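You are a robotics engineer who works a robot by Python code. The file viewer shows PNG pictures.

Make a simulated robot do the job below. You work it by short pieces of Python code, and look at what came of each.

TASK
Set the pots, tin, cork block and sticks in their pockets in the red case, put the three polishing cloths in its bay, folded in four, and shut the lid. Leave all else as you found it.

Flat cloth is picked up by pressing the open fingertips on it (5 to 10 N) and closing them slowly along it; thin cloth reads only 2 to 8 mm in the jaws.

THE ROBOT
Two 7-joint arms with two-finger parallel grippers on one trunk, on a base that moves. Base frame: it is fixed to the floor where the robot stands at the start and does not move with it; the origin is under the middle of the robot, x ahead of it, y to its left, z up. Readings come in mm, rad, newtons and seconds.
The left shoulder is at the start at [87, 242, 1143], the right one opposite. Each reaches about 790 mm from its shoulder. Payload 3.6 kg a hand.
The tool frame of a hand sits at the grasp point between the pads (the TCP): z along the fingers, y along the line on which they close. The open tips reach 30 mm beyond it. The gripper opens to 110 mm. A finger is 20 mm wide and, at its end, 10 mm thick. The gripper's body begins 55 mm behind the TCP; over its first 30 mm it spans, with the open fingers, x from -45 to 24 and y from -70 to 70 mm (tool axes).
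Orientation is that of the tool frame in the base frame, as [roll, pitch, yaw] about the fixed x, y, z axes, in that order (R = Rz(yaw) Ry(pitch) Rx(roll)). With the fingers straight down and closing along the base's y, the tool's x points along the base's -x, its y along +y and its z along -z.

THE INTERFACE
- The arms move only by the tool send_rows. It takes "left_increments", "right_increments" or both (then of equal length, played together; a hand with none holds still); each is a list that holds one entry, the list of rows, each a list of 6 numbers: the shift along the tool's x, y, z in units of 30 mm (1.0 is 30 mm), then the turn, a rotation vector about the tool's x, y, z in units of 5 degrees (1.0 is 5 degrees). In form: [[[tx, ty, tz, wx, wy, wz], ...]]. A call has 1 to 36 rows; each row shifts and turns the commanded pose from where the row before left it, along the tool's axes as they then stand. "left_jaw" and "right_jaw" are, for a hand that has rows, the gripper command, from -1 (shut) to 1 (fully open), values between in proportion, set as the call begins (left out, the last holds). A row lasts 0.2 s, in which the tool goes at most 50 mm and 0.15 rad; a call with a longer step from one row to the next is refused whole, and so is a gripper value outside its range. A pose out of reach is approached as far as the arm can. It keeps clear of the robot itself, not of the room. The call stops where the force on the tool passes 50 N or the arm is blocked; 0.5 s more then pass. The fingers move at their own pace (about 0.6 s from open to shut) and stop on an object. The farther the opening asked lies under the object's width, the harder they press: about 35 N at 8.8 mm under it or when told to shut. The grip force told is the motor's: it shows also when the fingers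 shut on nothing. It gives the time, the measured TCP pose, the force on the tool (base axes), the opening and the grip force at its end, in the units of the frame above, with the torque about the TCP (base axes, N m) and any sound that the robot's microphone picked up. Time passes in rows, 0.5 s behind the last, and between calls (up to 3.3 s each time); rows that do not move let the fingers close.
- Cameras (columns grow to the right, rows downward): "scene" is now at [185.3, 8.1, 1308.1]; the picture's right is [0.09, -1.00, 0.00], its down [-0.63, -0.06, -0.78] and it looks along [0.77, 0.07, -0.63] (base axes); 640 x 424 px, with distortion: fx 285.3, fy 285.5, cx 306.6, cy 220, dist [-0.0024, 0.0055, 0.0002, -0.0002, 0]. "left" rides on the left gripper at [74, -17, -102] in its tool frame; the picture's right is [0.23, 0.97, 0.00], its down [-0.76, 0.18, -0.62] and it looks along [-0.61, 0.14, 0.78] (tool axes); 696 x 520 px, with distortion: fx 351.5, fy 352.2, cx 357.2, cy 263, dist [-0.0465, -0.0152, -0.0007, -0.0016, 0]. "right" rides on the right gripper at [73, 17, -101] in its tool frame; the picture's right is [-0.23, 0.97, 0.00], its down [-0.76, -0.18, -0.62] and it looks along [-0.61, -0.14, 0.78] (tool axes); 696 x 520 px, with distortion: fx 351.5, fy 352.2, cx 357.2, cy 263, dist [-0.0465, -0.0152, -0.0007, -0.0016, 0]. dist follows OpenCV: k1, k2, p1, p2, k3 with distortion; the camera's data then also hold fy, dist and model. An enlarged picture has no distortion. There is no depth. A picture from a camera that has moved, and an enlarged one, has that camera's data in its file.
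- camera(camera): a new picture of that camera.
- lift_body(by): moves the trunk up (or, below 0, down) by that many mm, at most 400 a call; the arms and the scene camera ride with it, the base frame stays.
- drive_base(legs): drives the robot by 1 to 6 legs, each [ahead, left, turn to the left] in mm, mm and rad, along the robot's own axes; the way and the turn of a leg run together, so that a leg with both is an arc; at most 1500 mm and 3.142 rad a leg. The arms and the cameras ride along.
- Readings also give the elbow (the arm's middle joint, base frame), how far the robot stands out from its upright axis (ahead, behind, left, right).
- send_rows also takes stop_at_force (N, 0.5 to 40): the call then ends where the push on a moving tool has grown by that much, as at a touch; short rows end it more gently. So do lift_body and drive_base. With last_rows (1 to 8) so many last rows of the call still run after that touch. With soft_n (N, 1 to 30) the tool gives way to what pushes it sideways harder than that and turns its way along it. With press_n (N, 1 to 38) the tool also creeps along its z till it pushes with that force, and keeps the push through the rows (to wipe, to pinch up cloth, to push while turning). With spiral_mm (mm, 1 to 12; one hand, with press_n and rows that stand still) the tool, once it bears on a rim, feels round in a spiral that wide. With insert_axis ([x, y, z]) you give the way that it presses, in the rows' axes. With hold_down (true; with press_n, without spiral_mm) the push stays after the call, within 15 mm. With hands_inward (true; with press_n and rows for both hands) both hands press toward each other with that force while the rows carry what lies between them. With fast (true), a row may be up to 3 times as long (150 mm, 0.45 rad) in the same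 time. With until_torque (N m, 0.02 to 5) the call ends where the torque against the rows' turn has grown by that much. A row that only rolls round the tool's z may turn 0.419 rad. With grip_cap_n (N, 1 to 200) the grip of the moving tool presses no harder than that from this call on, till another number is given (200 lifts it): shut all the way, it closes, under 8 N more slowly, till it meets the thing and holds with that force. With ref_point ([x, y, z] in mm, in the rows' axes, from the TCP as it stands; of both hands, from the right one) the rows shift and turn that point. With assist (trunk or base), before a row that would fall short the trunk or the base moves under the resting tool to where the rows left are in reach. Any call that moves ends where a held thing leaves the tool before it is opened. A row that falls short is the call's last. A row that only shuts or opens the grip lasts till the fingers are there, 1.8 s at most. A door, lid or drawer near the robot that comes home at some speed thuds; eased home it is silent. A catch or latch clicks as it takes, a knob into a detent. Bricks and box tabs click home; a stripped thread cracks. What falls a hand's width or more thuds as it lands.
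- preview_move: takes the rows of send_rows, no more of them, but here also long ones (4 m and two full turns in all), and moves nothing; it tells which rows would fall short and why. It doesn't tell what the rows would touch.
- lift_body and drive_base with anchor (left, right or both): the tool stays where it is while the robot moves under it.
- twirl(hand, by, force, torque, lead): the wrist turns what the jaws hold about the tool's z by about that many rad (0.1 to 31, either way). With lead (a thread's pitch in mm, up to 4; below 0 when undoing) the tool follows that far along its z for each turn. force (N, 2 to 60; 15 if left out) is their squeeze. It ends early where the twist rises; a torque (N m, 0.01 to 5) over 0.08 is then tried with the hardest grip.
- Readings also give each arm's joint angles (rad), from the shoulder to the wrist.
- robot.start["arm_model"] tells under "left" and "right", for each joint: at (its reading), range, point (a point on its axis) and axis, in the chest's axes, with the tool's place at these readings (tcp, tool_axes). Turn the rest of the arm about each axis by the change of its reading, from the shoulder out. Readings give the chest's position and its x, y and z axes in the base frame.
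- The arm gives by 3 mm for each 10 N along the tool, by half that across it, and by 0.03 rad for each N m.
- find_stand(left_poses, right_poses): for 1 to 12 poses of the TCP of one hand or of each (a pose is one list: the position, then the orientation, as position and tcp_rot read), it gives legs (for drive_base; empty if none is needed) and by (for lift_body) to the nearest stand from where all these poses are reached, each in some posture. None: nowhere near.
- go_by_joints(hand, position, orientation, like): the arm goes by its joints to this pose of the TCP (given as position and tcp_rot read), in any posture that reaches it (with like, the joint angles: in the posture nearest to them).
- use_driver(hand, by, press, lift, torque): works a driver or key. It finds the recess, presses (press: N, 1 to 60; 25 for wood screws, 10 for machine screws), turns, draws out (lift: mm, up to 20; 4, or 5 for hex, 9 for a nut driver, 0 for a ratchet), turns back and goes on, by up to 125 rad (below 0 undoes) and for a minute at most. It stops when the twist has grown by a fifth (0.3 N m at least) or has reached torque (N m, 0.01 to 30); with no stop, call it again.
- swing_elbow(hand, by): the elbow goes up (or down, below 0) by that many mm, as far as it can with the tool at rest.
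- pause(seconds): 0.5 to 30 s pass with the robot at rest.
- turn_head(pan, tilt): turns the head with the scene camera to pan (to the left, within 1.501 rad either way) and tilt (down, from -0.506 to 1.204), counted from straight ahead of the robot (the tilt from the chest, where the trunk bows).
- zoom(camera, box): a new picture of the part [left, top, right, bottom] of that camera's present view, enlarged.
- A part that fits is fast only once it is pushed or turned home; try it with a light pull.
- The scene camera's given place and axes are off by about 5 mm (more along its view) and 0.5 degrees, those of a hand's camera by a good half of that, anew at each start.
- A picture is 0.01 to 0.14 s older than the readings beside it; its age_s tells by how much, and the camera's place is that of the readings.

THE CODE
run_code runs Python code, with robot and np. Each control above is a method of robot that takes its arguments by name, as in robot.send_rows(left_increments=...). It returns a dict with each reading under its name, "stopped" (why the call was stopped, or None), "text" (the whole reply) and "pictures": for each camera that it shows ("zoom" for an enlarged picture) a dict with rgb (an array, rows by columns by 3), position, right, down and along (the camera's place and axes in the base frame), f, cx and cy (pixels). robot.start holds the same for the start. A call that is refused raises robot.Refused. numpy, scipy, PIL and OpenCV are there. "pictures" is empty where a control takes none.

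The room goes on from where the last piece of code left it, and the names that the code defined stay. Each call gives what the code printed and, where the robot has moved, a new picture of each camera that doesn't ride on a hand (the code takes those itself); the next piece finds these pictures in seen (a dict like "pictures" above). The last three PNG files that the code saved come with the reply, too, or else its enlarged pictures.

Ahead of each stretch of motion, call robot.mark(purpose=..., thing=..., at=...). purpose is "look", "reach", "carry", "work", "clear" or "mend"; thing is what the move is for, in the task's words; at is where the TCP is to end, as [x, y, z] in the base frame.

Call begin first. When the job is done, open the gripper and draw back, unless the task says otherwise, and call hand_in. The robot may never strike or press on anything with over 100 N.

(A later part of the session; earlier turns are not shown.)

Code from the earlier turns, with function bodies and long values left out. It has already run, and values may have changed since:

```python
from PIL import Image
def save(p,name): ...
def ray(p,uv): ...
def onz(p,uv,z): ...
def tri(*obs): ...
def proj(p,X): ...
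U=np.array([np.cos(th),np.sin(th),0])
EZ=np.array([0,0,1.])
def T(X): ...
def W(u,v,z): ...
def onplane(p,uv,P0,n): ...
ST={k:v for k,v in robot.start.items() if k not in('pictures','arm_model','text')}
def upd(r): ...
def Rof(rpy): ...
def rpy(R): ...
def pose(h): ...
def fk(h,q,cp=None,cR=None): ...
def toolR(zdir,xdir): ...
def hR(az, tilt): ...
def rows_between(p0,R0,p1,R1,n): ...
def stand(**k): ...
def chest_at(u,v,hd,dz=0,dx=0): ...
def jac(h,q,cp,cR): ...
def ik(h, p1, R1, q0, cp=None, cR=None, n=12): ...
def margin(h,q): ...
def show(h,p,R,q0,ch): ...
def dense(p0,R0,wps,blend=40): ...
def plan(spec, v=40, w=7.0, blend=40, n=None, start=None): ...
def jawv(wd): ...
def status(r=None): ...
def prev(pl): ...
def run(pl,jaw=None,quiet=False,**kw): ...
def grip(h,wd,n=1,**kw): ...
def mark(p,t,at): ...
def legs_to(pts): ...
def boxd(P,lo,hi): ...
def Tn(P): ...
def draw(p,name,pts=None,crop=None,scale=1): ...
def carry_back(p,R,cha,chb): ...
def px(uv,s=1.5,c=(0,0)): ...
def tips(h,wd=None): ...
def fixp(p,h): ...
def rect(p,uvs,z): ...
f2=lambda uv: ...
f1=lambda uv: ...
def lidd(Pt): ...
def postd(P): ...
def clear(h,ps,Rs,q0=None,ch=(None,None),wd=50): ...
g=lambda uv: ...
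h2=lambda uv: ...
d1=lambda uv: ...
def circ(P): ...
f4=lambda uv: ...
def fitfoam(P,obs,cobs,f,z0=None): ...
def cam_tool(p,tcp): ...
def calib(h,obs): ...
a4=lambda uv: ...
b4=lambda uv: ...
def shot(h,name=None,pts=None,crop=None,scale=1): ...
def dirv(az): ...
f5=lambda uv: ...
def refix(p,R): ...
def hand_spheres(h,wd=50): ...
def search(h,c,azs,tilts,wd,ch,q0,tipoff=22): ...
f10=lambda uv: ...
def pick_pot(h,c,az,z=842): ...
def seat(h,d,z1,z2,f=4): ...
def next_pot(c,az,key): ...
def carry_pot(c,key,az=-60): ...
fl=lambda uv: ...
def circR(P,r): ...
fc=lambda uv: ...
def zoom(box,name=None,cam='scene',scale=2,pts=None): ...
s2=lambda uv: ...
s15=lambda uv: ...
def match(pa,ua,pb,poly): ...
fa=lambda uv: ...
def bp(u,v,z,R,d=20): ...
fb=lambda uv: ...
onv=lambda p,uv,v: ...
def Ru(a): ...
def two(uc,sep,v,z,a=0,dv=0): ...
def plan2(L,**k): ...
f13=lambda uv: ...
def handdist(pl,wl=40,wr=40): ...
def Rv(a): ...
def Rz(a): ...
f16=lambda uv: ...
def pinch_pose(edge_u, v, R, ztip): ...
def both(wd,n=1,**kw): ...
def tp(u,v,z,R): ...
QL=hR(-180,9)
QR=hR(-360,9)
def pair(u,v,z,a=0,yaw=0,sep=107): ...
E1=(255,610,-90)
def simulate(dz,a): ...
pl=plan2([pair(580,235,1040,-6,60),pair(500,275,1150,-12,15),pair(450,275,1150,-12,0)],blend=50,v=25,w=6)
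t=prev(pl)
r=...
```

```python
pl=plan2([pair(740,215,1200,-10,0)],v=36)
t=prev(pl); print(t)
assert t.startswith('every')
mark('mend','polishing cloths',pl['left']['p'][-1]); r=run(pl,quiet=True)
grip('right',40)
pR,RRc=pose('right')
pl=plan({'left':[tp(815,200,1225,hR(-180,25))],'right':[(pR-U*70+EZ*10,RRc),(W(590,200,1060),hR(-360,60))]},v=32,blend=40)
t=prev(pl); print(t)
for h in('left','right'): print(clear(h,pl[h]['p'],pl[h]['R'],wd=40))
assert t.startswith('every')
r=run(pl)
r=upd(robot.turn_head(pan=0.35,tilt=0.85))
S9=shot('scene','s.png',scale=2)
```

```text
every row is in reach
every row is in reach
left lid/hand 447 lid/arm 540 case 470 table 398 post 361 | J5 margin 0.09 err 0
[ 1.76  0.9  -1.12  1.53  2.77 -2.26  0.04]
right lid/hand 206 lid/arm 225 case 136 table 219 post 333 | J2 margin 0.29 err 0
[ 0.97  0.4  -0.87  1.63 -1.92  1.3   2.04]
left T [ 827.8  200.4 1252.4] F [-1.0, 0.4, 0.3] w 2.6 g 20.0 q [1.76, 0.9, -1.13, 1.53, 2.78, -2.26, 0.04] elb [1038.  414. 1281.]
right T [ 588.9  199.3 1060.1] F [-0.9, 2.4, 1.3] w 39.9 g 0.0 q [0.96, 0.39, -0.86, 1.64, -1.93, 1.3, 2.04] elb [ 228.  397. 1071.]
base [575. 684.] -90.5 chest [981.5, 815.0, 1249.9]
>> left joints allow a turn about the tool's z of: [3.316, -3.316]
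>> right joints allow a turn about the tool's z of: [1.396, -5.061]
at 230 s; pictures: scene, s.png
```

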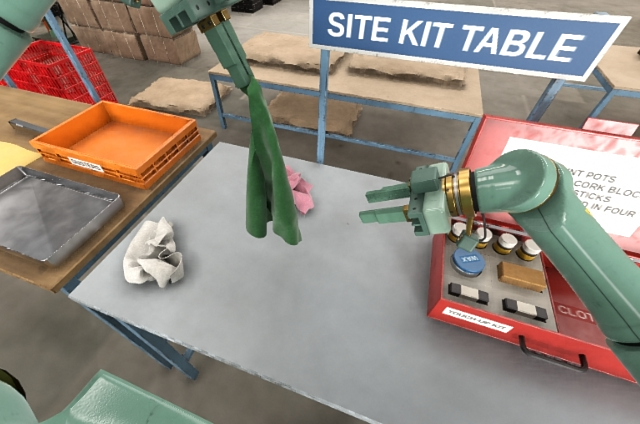

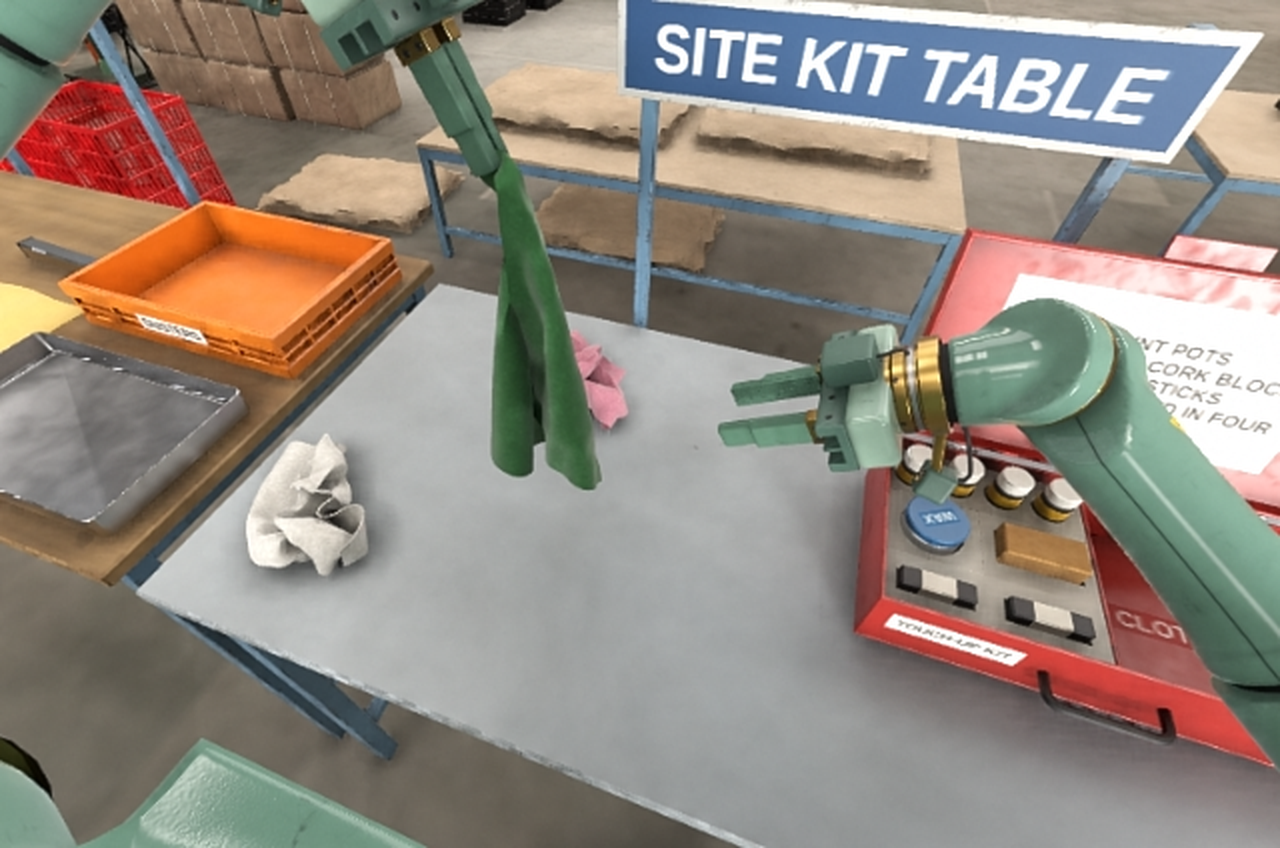

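```python
Za=zoom([215,70,335,255],'a.png',scale=2)
PR=shot('right','r.png',scale=1.7)
PL=shot('left','l.png',scale=1.3)
```

```text
at 232 s; pictures: a.png, r.png, l.png
```

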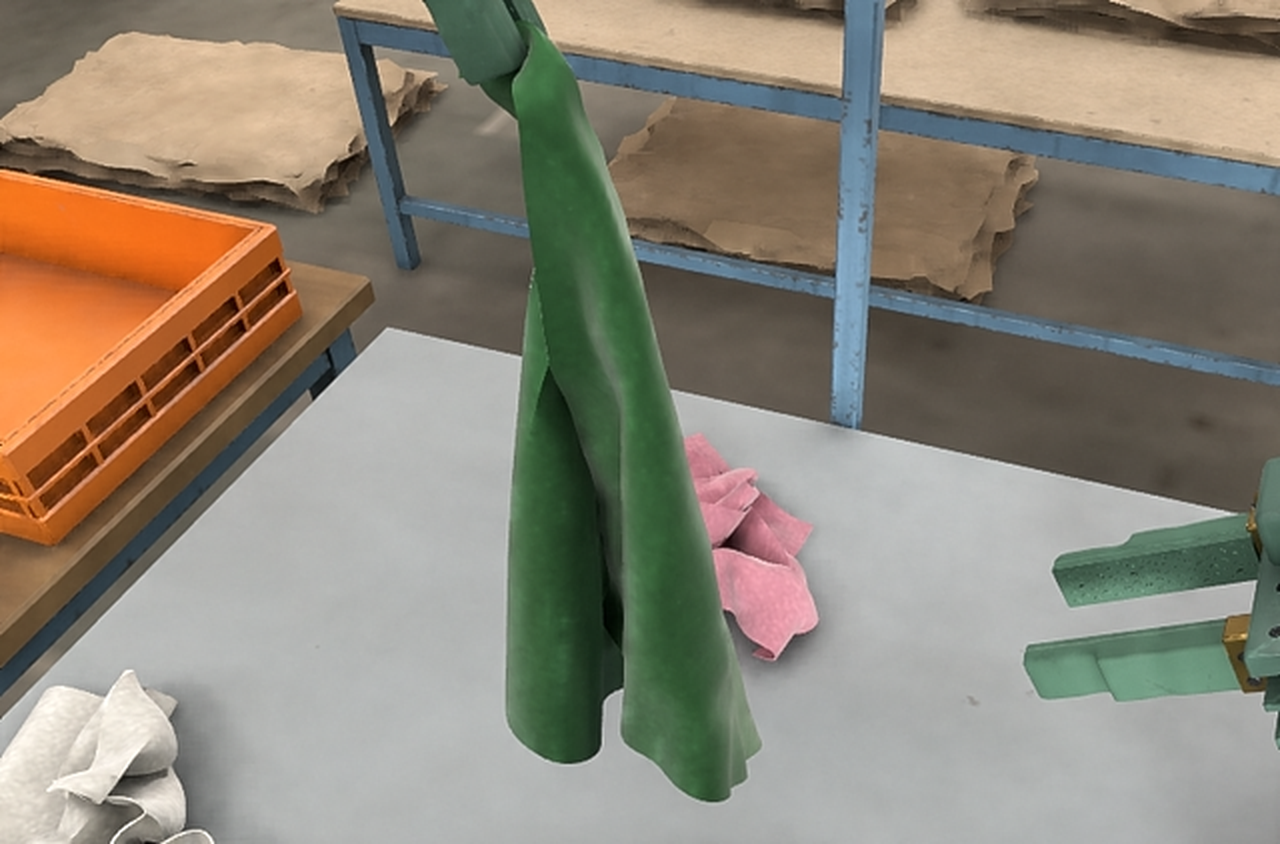

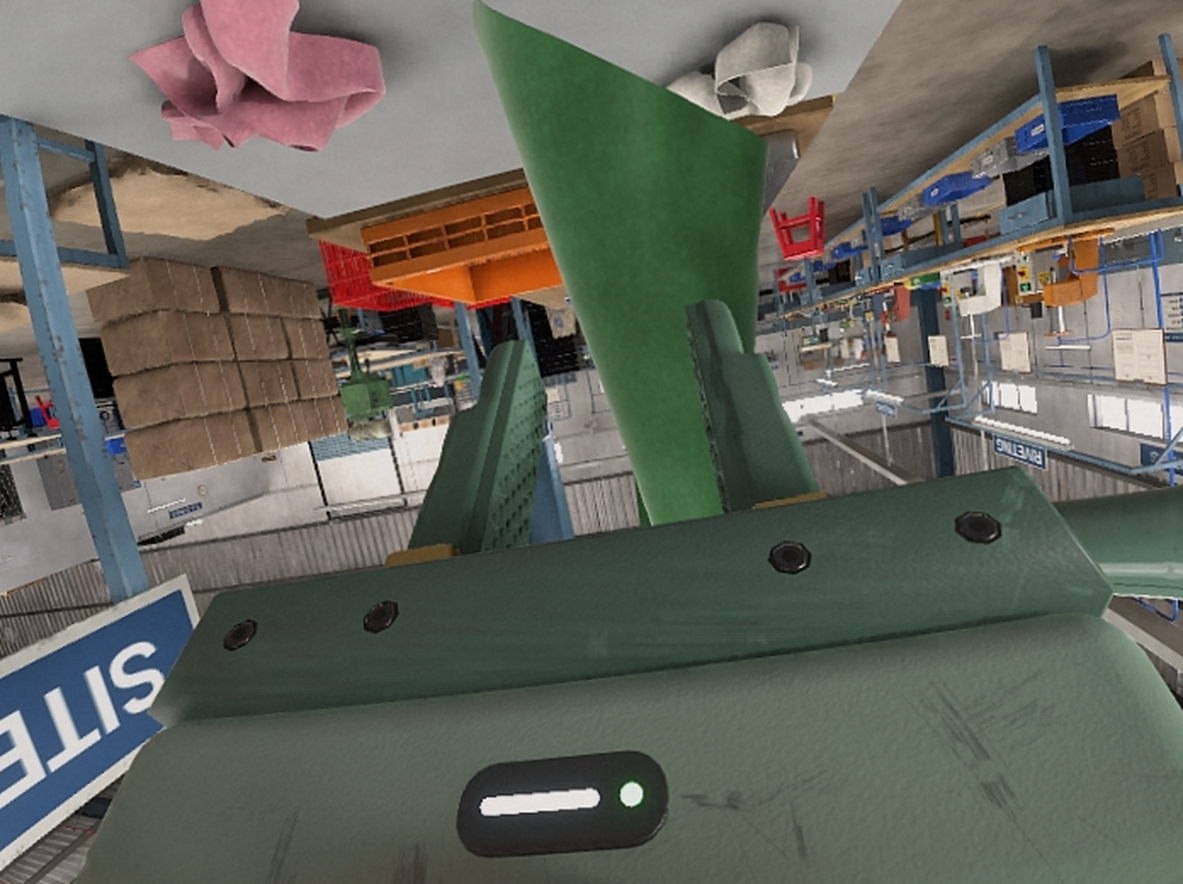

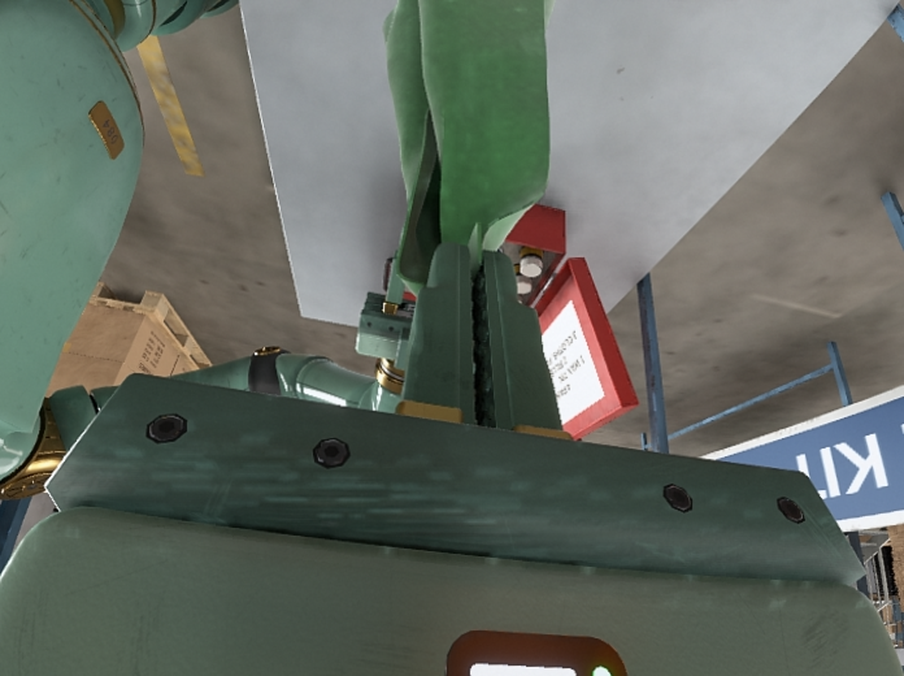

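```python
Zb=zoom([235,165,315,250],'a.png',scale=2)
im=np.array(Image.open('a.png')).astype(float); Image.fromarray((255*(im/255)**0.55).astype(np.uint8)).save('a.png')
Zl=zoom([270,0,450,260],'l.png',cam='left',scale=1.7)
```

```text
at 232 s; pictures: a.png, l.png
```

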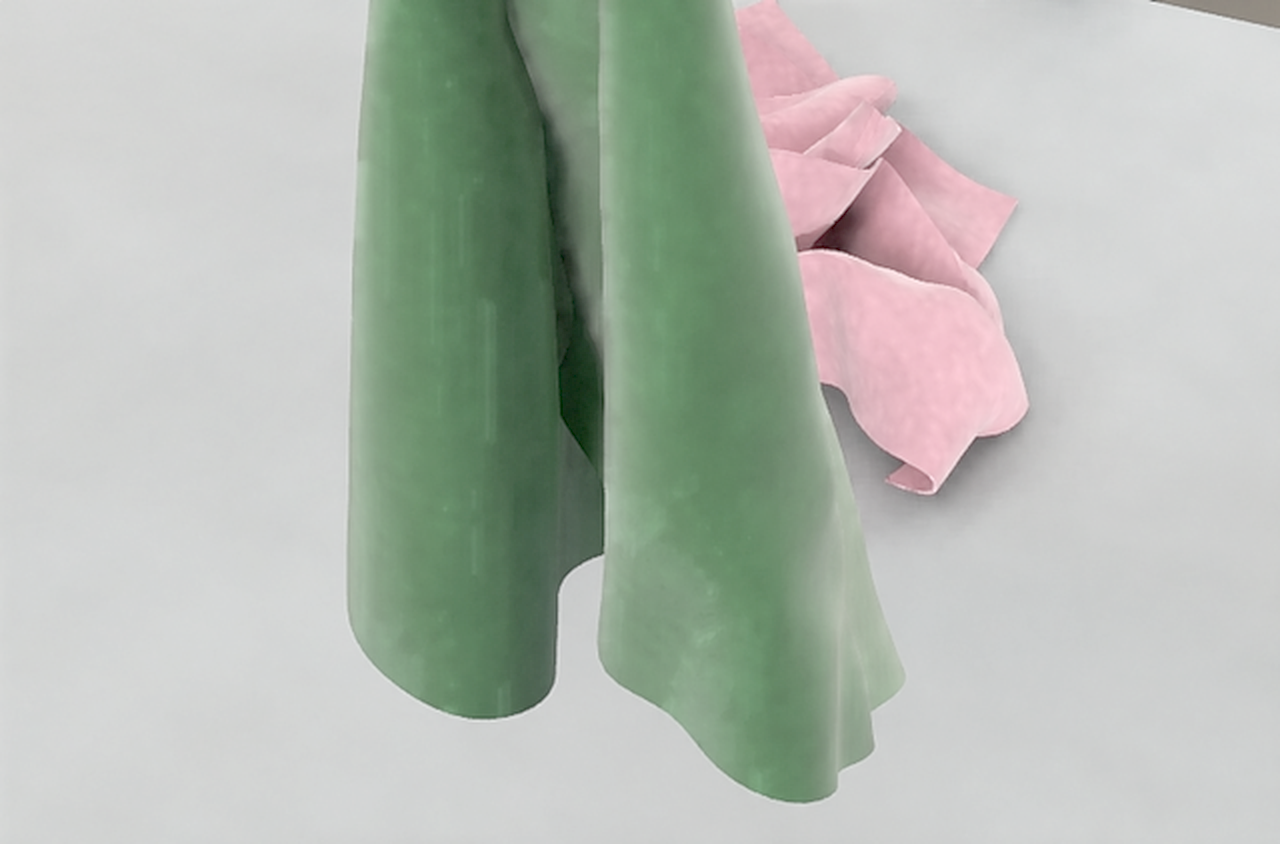

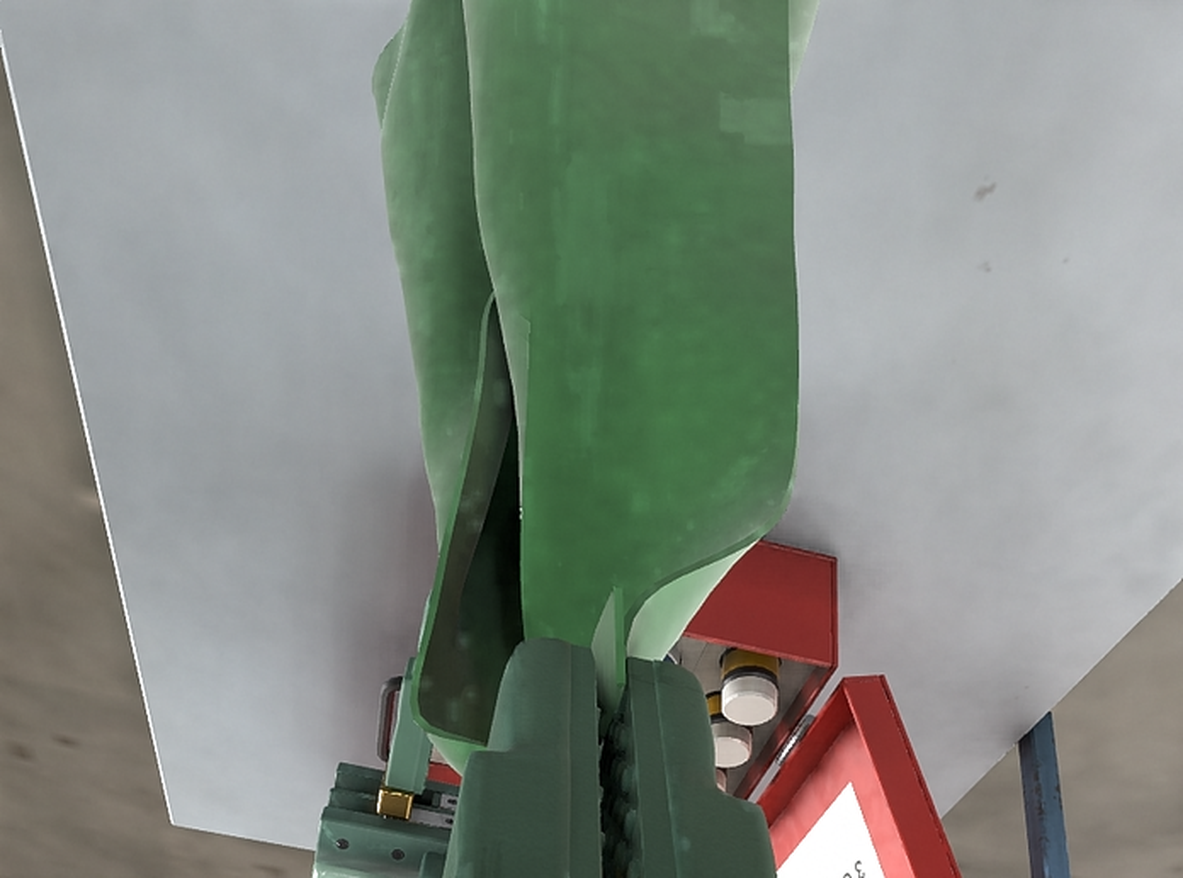

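```python
s=shot('scene','s.png',scale=2)
```

```text
at 232 s; pictures: s.png
```

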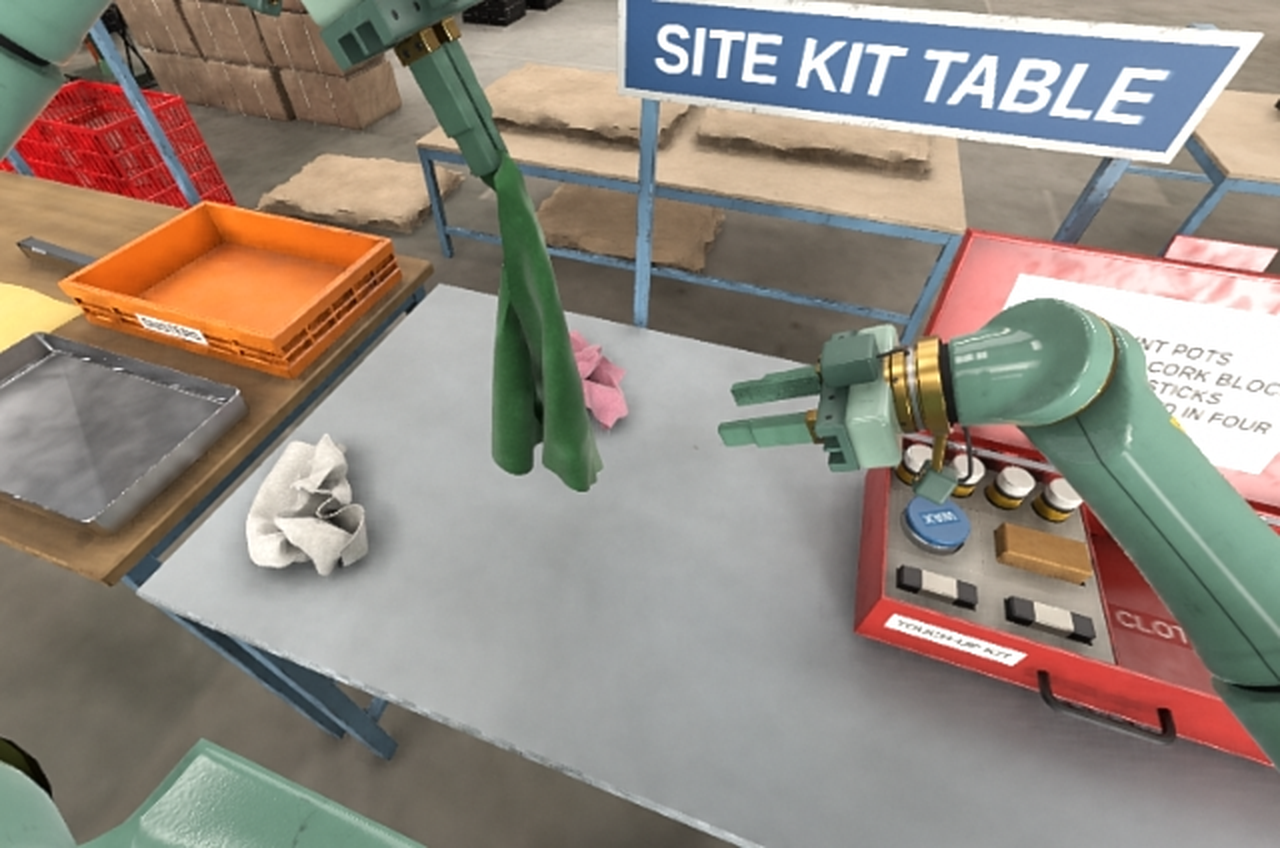

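```python
status()
z1=zoom([200,60,360,260],'z1.png',scale=2)
r1=shot('right','r1.png',scale=1.5)
l1=shot('left','l1.png',scale=1.5)
```

```text
left T [ 827.6  200.4 1252.4] F [-1.0, 0.3, 0.2] w 2.6 g 20.3 q [1.76, 0.9, -1.13, 1.53, 2.78, -2.26, 0.04] elb [1038.  414. 1281.]
right T [ 588.9  199.4 1060.2] F [-0.9, 2.4, 1.4] w 39.9 g 0.0 q [0.96, 0.4, -0.86, 1.64, -1.93, 1.3, 2.04] elb [ 228.  396. 1071.]
base [575. 683.] -90.5 chest [981.5, 815.0, 1249.9]
at 232 s; pictures: z1.png, r1.png, l1.png
```

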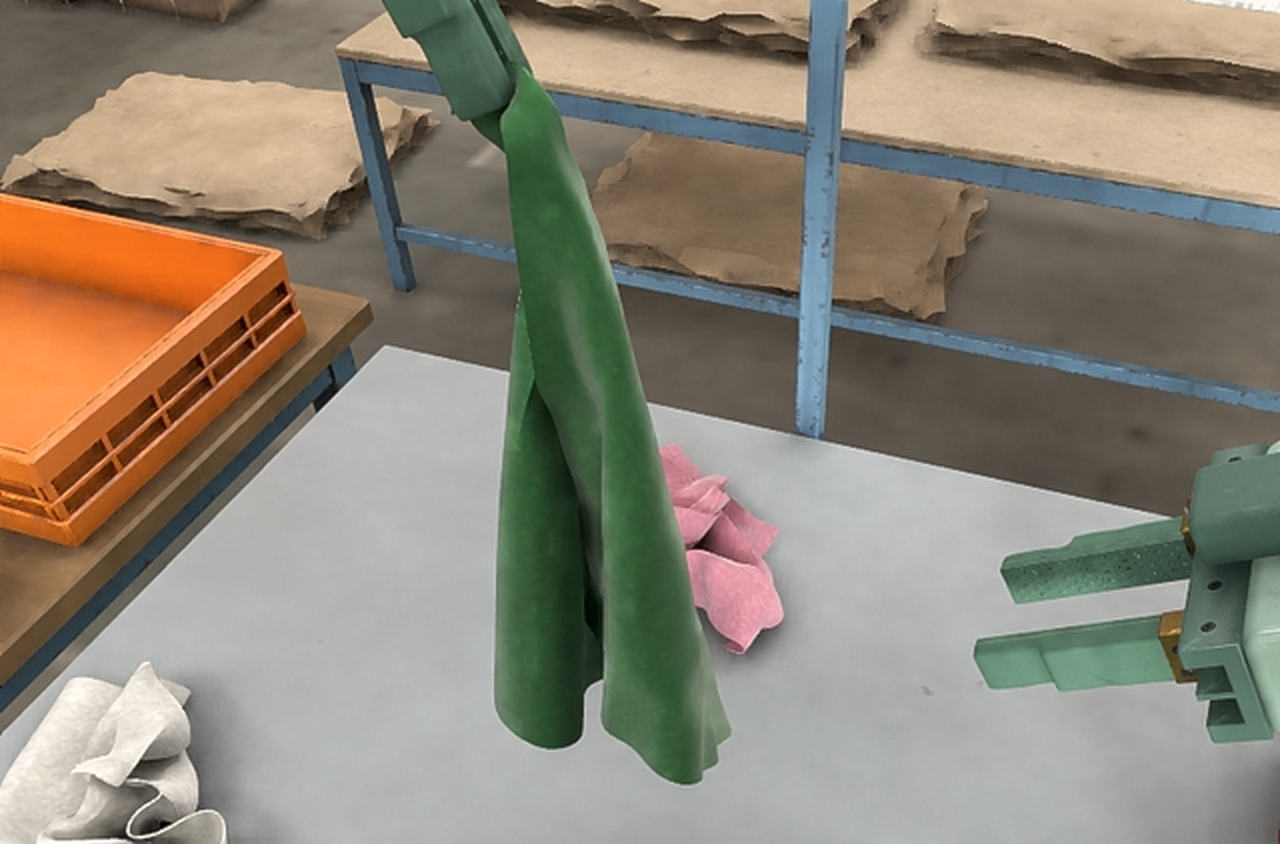

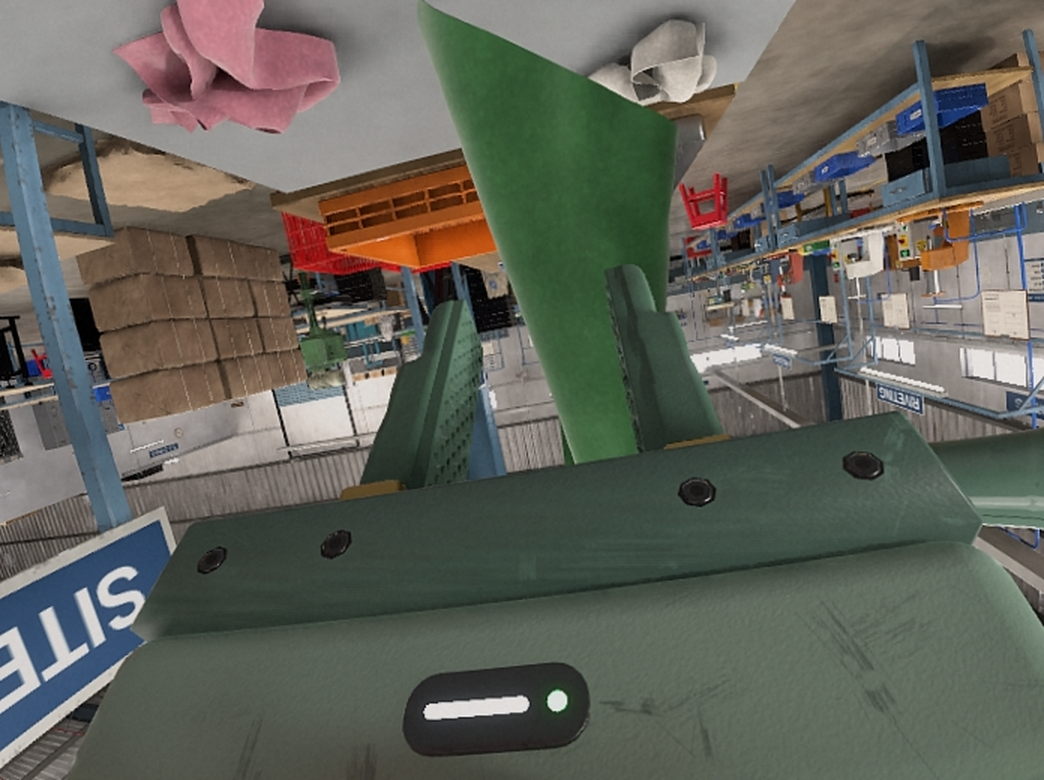

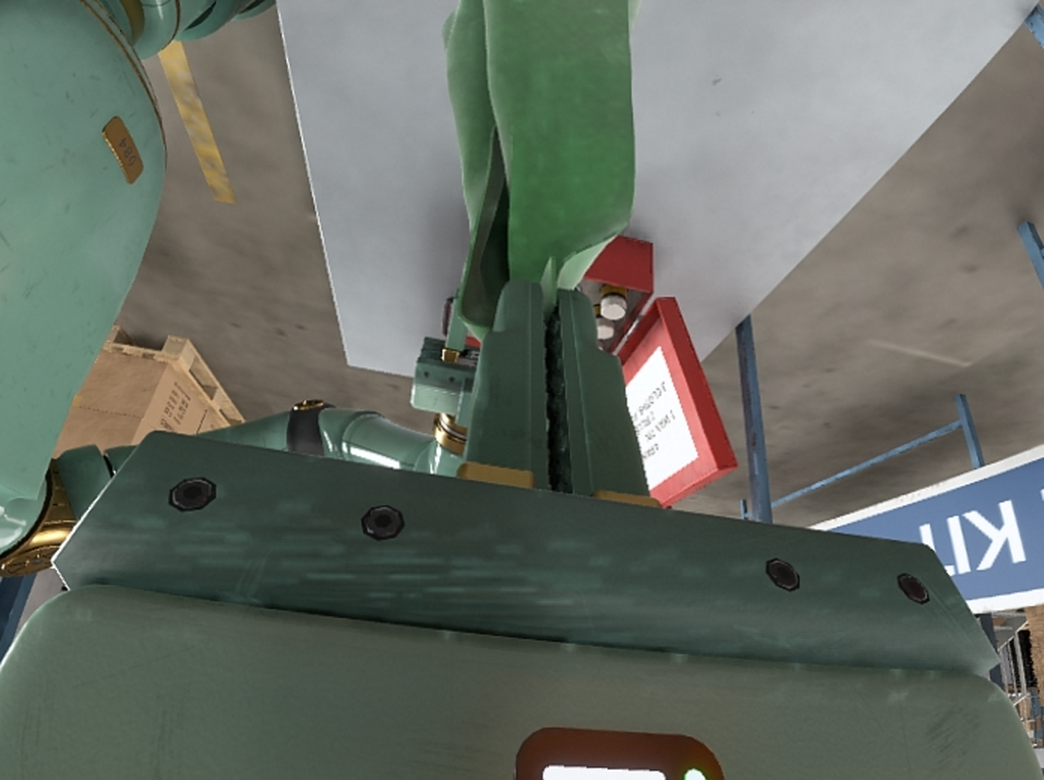

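```python
for az,tl,p in [(-180,60,(880,200,1240)),(-180,85,(880,200,1225)),(-165,85,(880,200,1225)),(-150,85,(880,200,1225)),(-180,85,(830,200,1225)),(-180,85,(830,260,1225))]:
    pl=plan({'left':[(W(*p),hR(az,tl))]})
    print(az,tl,p,prev(pl)[:200]); q=clear('left',pl['left']['p'],pl['left']['R']); print(q.round(2))
print([ (j['range']) for j in robot.start['arm_model']['left']['joints']] if 'joints' in robot.start['arm_model']['left'] else robot.start['arm_model']['left'].keys())
```

```text
-180 60 (880, 200, 1240) left hand would fall short: row 6 (row 6: joint 5 at its end (1 is at the shoulder); short by 6.0 mm and 0.07 rad; another posture of the arm reaches the last pose; with assist the robot looks for a p
left lid/hand 460 lid/arm 576 case 509 table 399 post 361 | J5 margin -0.12 err 0
[ 1.38  1.09 -0.84  1.41  2.98 -1.95 -0.44]
-180 85 (880, 200, 1225) left hand would fall short: row 8, 9 (row 8: joint 5 at its end (1 is at the shoulder); short by 5.0 mm and 0.087 rad; another posture of the arm reaches the last pose; with assist the robot looks for
left lid/hand 460 lid/arm 576 case 509 table 327 post 361 | J5 margin -0.37 err 0
[ 1.06  1.09 -0.69  1.38  3.23 -1.76 -0.75]
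-165 85 (880, 200, 1225) every row is in reach
left lid/hand 460 lid/arm 576 case 509 table 327 post 361 | J5 margin -0.20 err 0
[ 0.86  1.25 -0.57  1.63  3.06 -1.3  -0.9 ]
-150 85 (880, 200, 1225) every row is in reach
left lid/hand 460 lid/arm 576 case 509 table 327 post 361 | J5 margin -0.14 err 0
[ 0.69  1.43 -0.52  1.86  3.   -0.82 -1.09]
-180 85 (830, 200, 1225) every row is in reach
left lid/hand 451 lid/arm 576 case 494 table 327 post 361 | J5 margin -0.22 err 0
[ 1.02  1.03 -0.64  1.52  3.08 -1.59 -0.75]
-180 85 (830, 260, 1225) every row is in reach
left lid/hand 460 lid/arm 576 case 494 table 327 post 361 | J5 margin -0.32 err 0
[ 0.88  1.26 -0.64  1.78  3.19 -1.42 -0.9 ]
dict_keys(['at', 'range', 'point', 'axis', 'slides', 'tcp', 'tool_axes'])
at 232 s; pictures: scene
```

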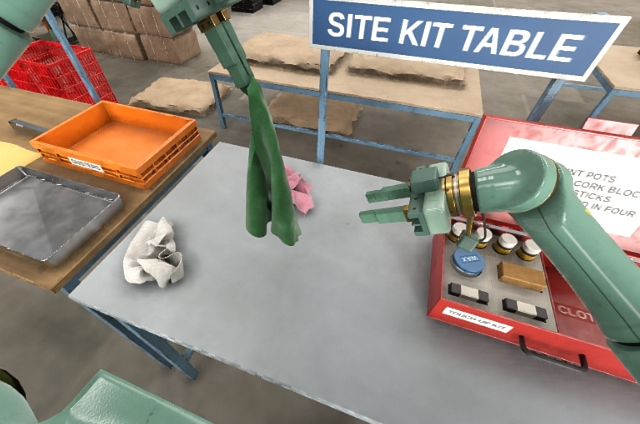

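```python
tgt=W(880,200,1232)
pl=plan({'left':[(tgt,hR(-165,85))]},w=8)
print(prev(pl)[:100])
mark('mend','green polishing cloth',tgt)
r=run(pl)
z1=zoom([190,60,350,260],'z1.png',scale=2)
r1=shot('right','r1.png',scale=1.5)
l1=shot('left','l1.png',scale=1.5)
```

```text
every row is in reach
left T [ 880.   200.  1231.4] F [-2.5, -0.6, 1.1] w 2.6 g 20.1 q [0.7, 1.07, -0.21, 1.63, 2.86, -1.44, -0.65] elb [1082.  516. 1135.]
right T [ 589.   199.3 1060.3] F [-0.9, 2.3, 1.5] w 39.9 g 0.2 q [0.97, 0.4, -0.86, 1.64, -1.93, 1.3, 2.05] elb [ 228.  396. 1071.]
base [575. 684.] -90.5 chest [981.6, 814.9, 1249.2]
>> left joints allow a turn about the tool's z of: [3.491, -3.665]
at 236 s; pictures: scene, z1.png, r1.png, l1.png
```

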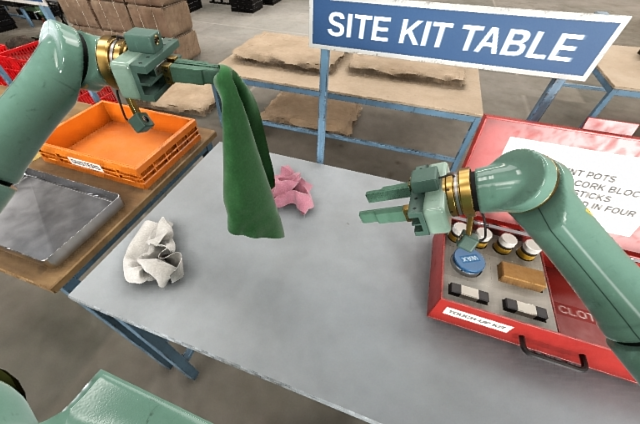

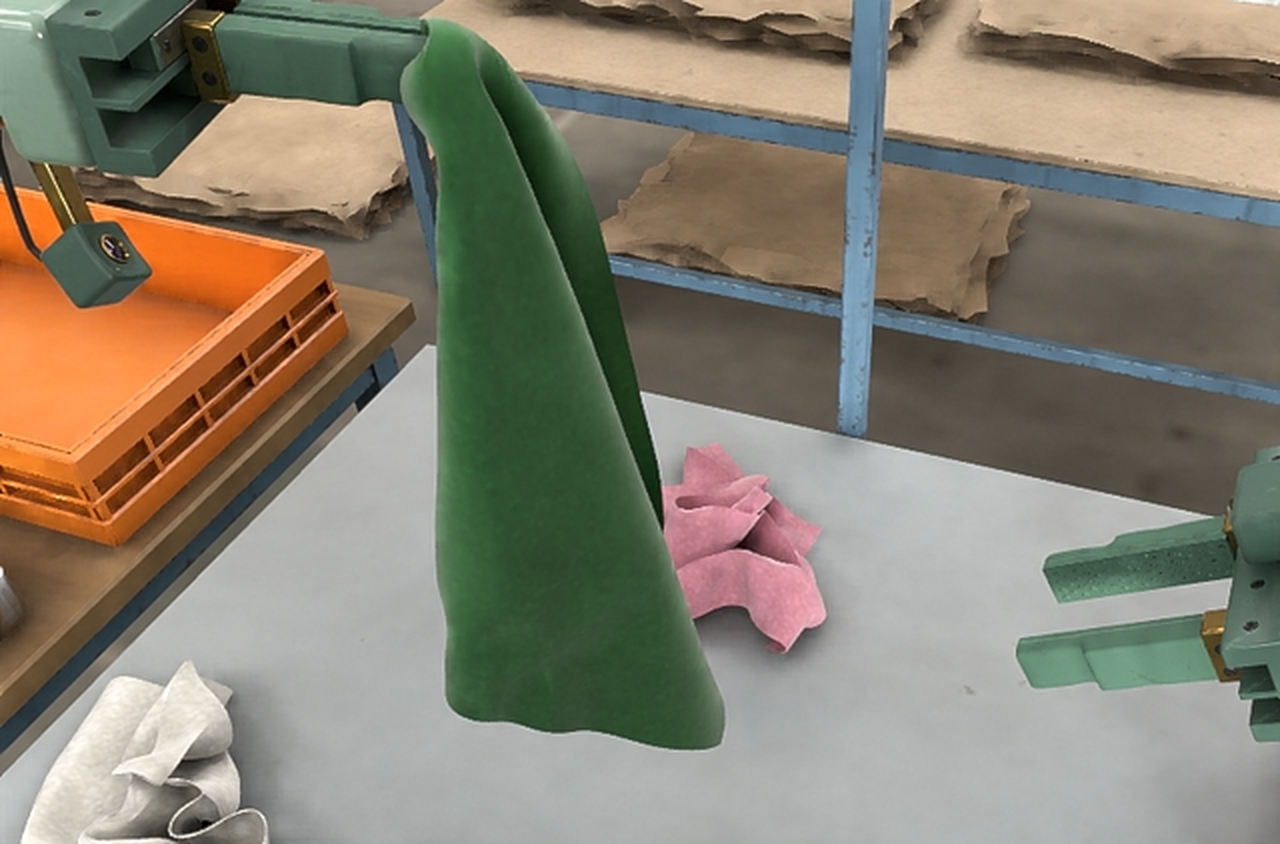

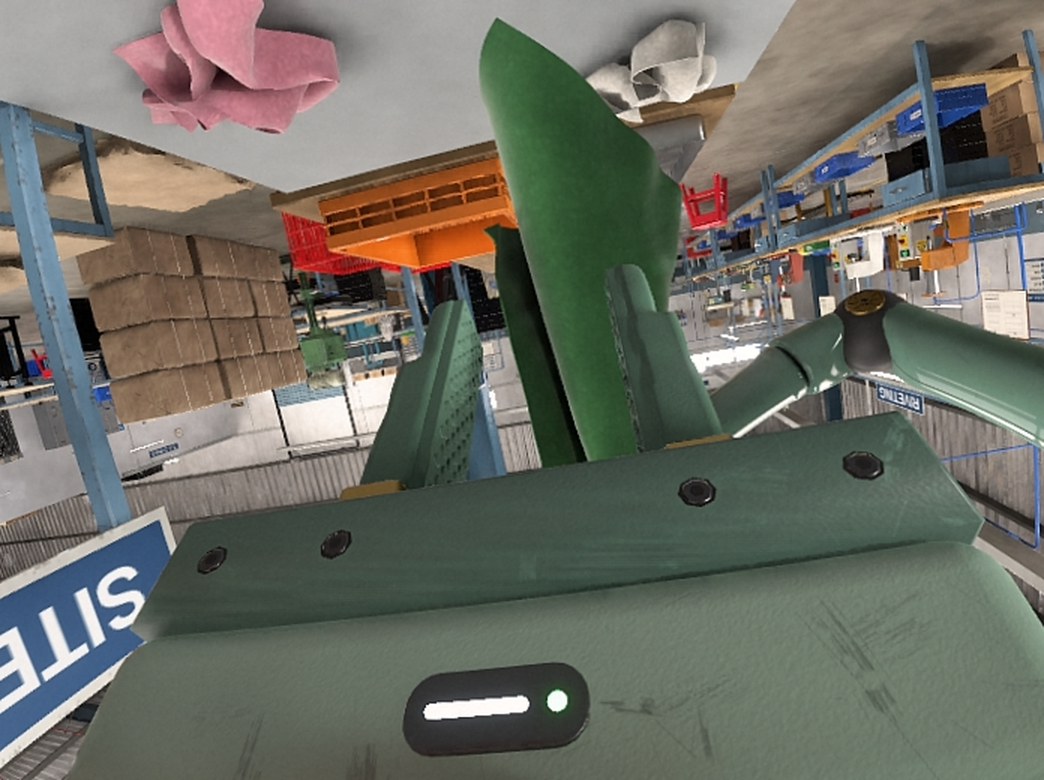

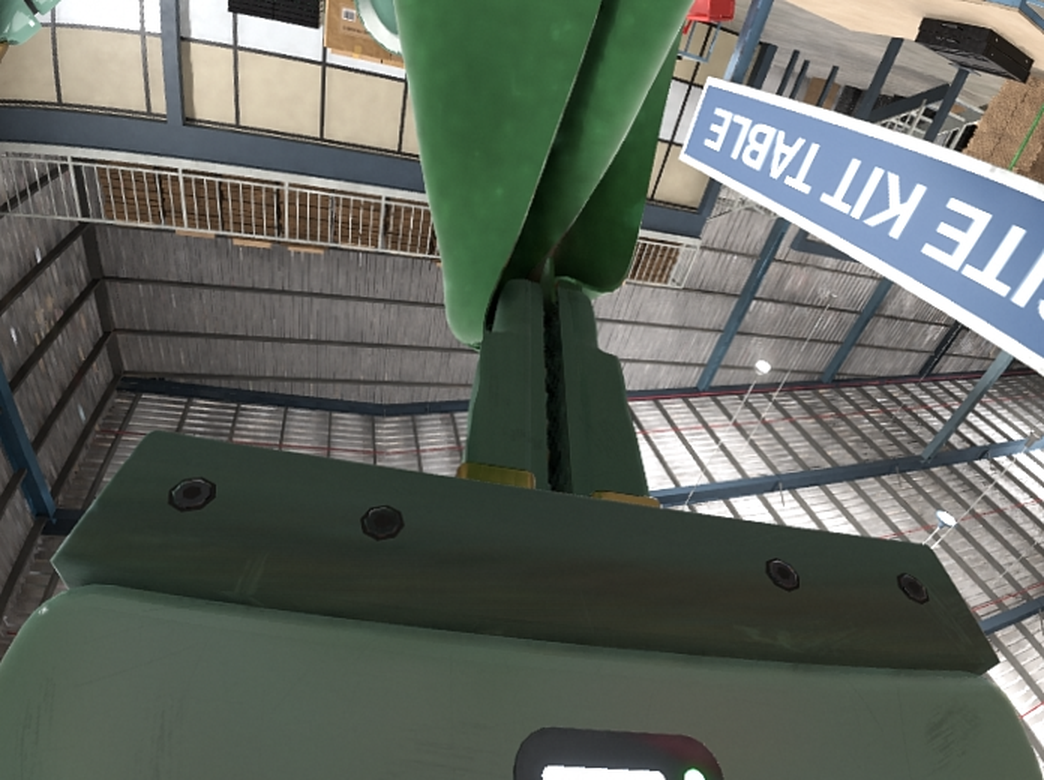

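```python
zr=zoom([270,100,430,260],'zr.png',cam='right',scale=1.5)
zh=zoom([245,150,305,225],'zh.png',scale=1.5)
print(zr['rgb'].shape,zh['rgb'].shape)
c=px((485,228),1.5)
o,d=ray(r1,c)
for t in range(250,460,20):
    X=o+d*t; print(t,T(X).round(), np.round(proj(z1,X)*2) if not isinstance(proj(z1,X),tuple) else proj(z1,X), np.linalg.norm(X-pose('left')[0]-pose('left')[1][:,2]*30).round())
```

```text
(517, 696, 3) (422, 640, 3)
250 [ 700.  172. 1001.] [[867. 603.]] 275.0
270 [719. 169. 997.] [[830. 594.]] 268.0
290 [738. 165. 994.] [[794. 585.]] 262.0
310 [758. 162. 990.] [[759. 576.]] 259.0
330 [777. 158. 986.] [[725. 567.]] 256.0
350 [796. 155. 983.] [[692. 559.]] 255.0
370 [816. 151. 979.] [[660. 551.]] 256.0
390 [835. 148. 975.] [[629. 543.]] 258.0
410 [854. 144. 972.] [[599. 536.]] 262.0
430 [874. 140. 968.] [[570. 528.]] 267.0
450 [893. 137. 964.] [[542. 521.]] 274.0
at 239 s; pictures: zr.png, zh.png
```

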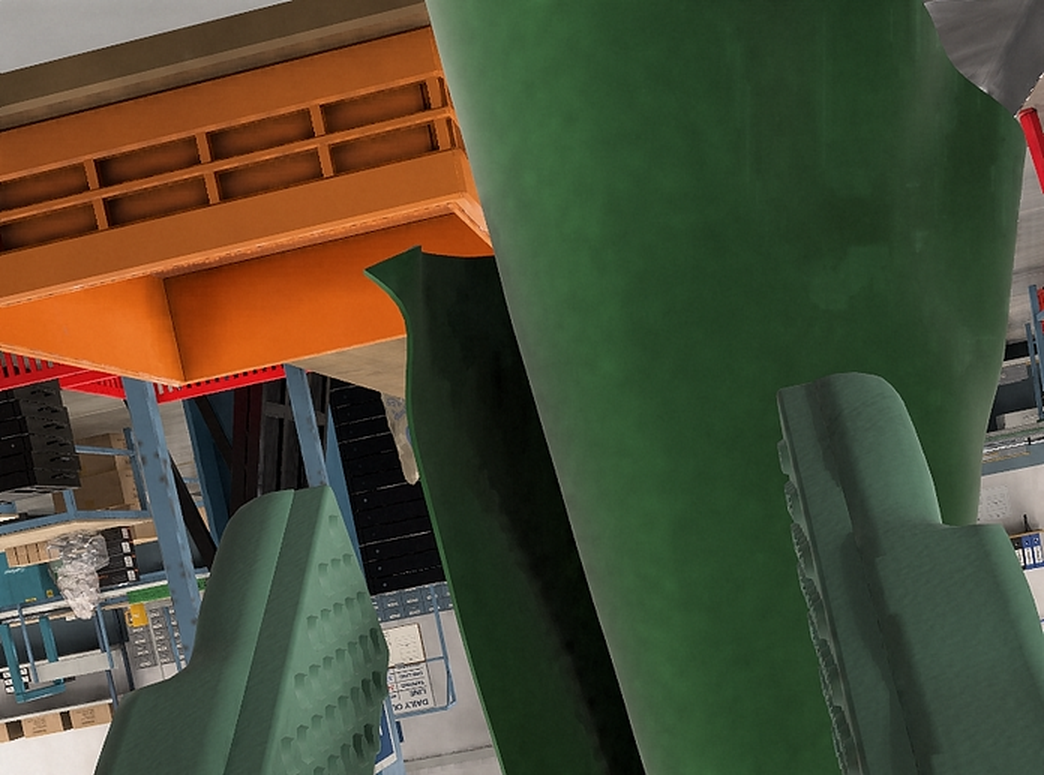

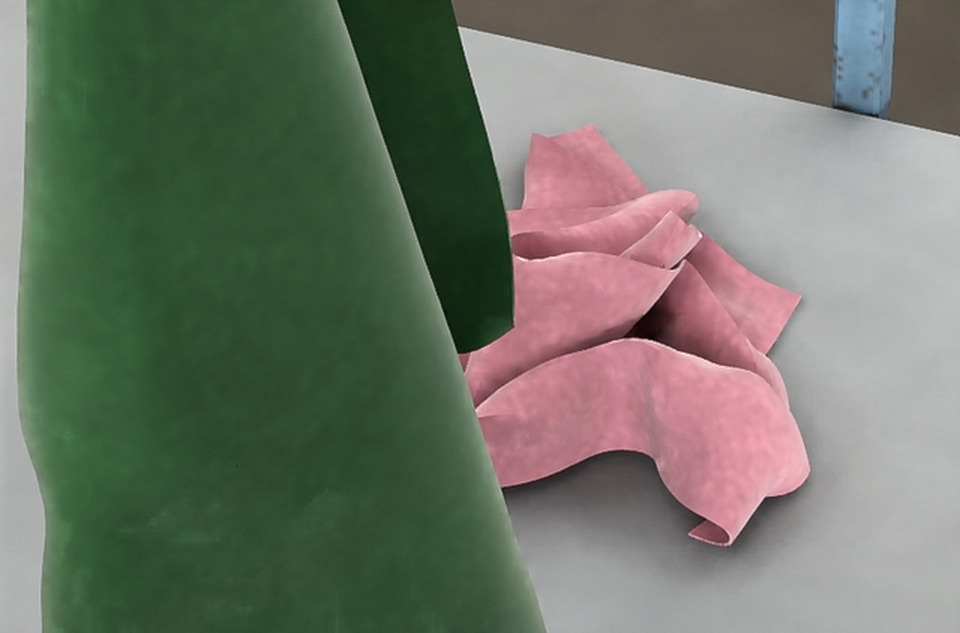

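```python
zr=zoom([290,110,390,210],'zr.png',cam='right',scale=1.5)
zh=zoom([245,150,305,225],'zh.png',scale=1.5)
```

```text
at 239 s; pictures: zr.png, zh.png
```

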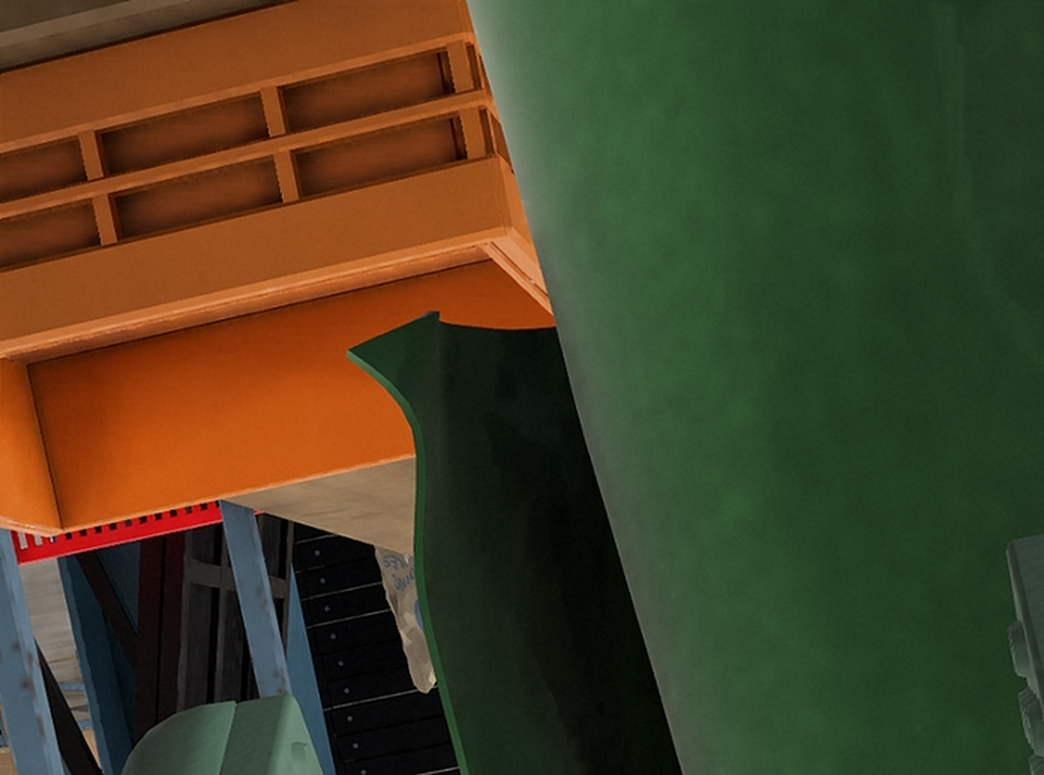

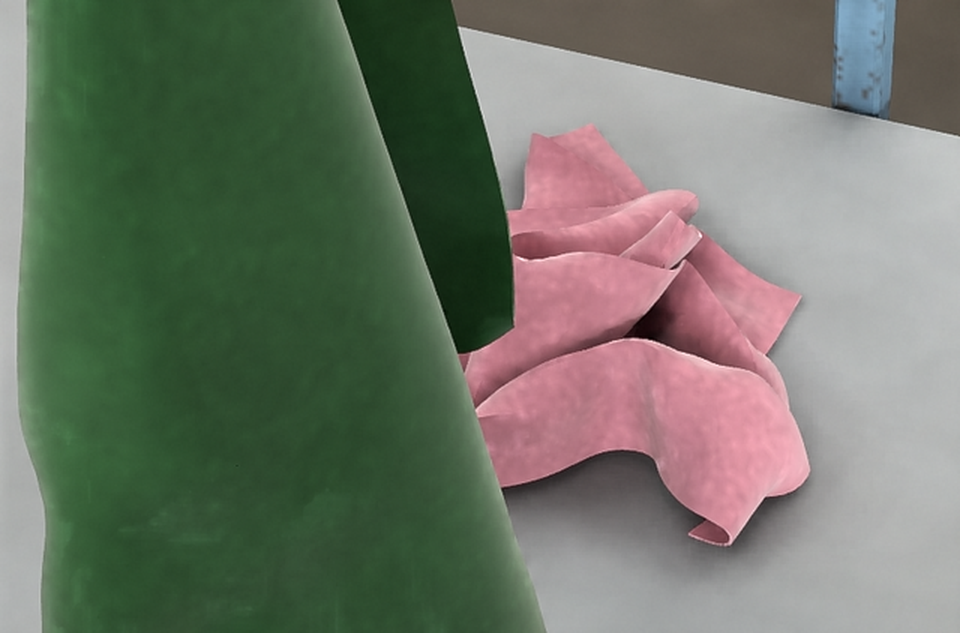

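```python
X,e=tri((zr,px((348,352))),(zh,px((513,327)))); print(T(X).round(1),e)
X2,e=tri((zr,px((436,313))),(zh,px((478,351)))); print(T(X2).round(1),e)
from scipy.interpolate import interp1d
eh=np.array([(513,327),(515,290),(512,235),(502,180),(485,110),(470,50),(458,0)],float)
fe=interp1d(np.linspace(0,1,len(eh)),eh,axis=0)
for a in [(385,380),(412,430),(417,520),(425,620),(455,760)]:
    best=min(((sum(tri((zr,px(a)),(zh,px(fe(t))))[1]),t) for t in np.linspace(0,1,101)))
    Xe,e=tri((zr,px(a)),(zh,px(fe(best[1])))); print(a,T(Xe).round(1),e,best[1])
# front lobe silhouette, assuming u~800
for a in [(550,300),(600,480),(680,770),(470,0)]:
    print('lobe',[T(onplane(zr,px(a),W(u,0,0),U)).round().tolist() for u in(790,820)])
print('lobe in head', [T(onv(zh,px((460,352)),v)).round().tolist() for v in (180,200,220)])
```

```text
[807.9 146.2 982.2] [0.0, 0.0]
[813.6 156.5 979.6] [1.2, 1.2]
(385, 380) [805.6 150.7 986.9] [0.1, 0.1] 0.0
(412, 430) [803.8 153.1 994. ] [0.0, 0.0] 0.06
(417, 520) [ 803.5  151.5 1005.1] [0.0, 0.0] 0.21
(425, 620) [ 803.9  150.  1017.4] [0.0, 0.0] 0.34
(455, 760) [ 805.5  149.8 1035.5] [0.1, 0.1] 0.52
lobe [[790.0, 175.0, 985.0], [820.0, 171.0, 979.0]]
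lobe [[790.0, 177.0, 1007.0], [820.0, 174.0, 1003.0]]
lobe [[790.0, 180.0, 1042.0], [820.0, 177.0, 1042.0]]
lobe [[790.0, 173.0, 949.0], [820.0, 169.0, 940.0]]
lobe in head [[805.0, 180.0, 1004.0], [794.0, 200.0, 1025.0], [783.0, 220.0, 1046.0]]
at 239 s; pictures: none, as the robot has not moved
```

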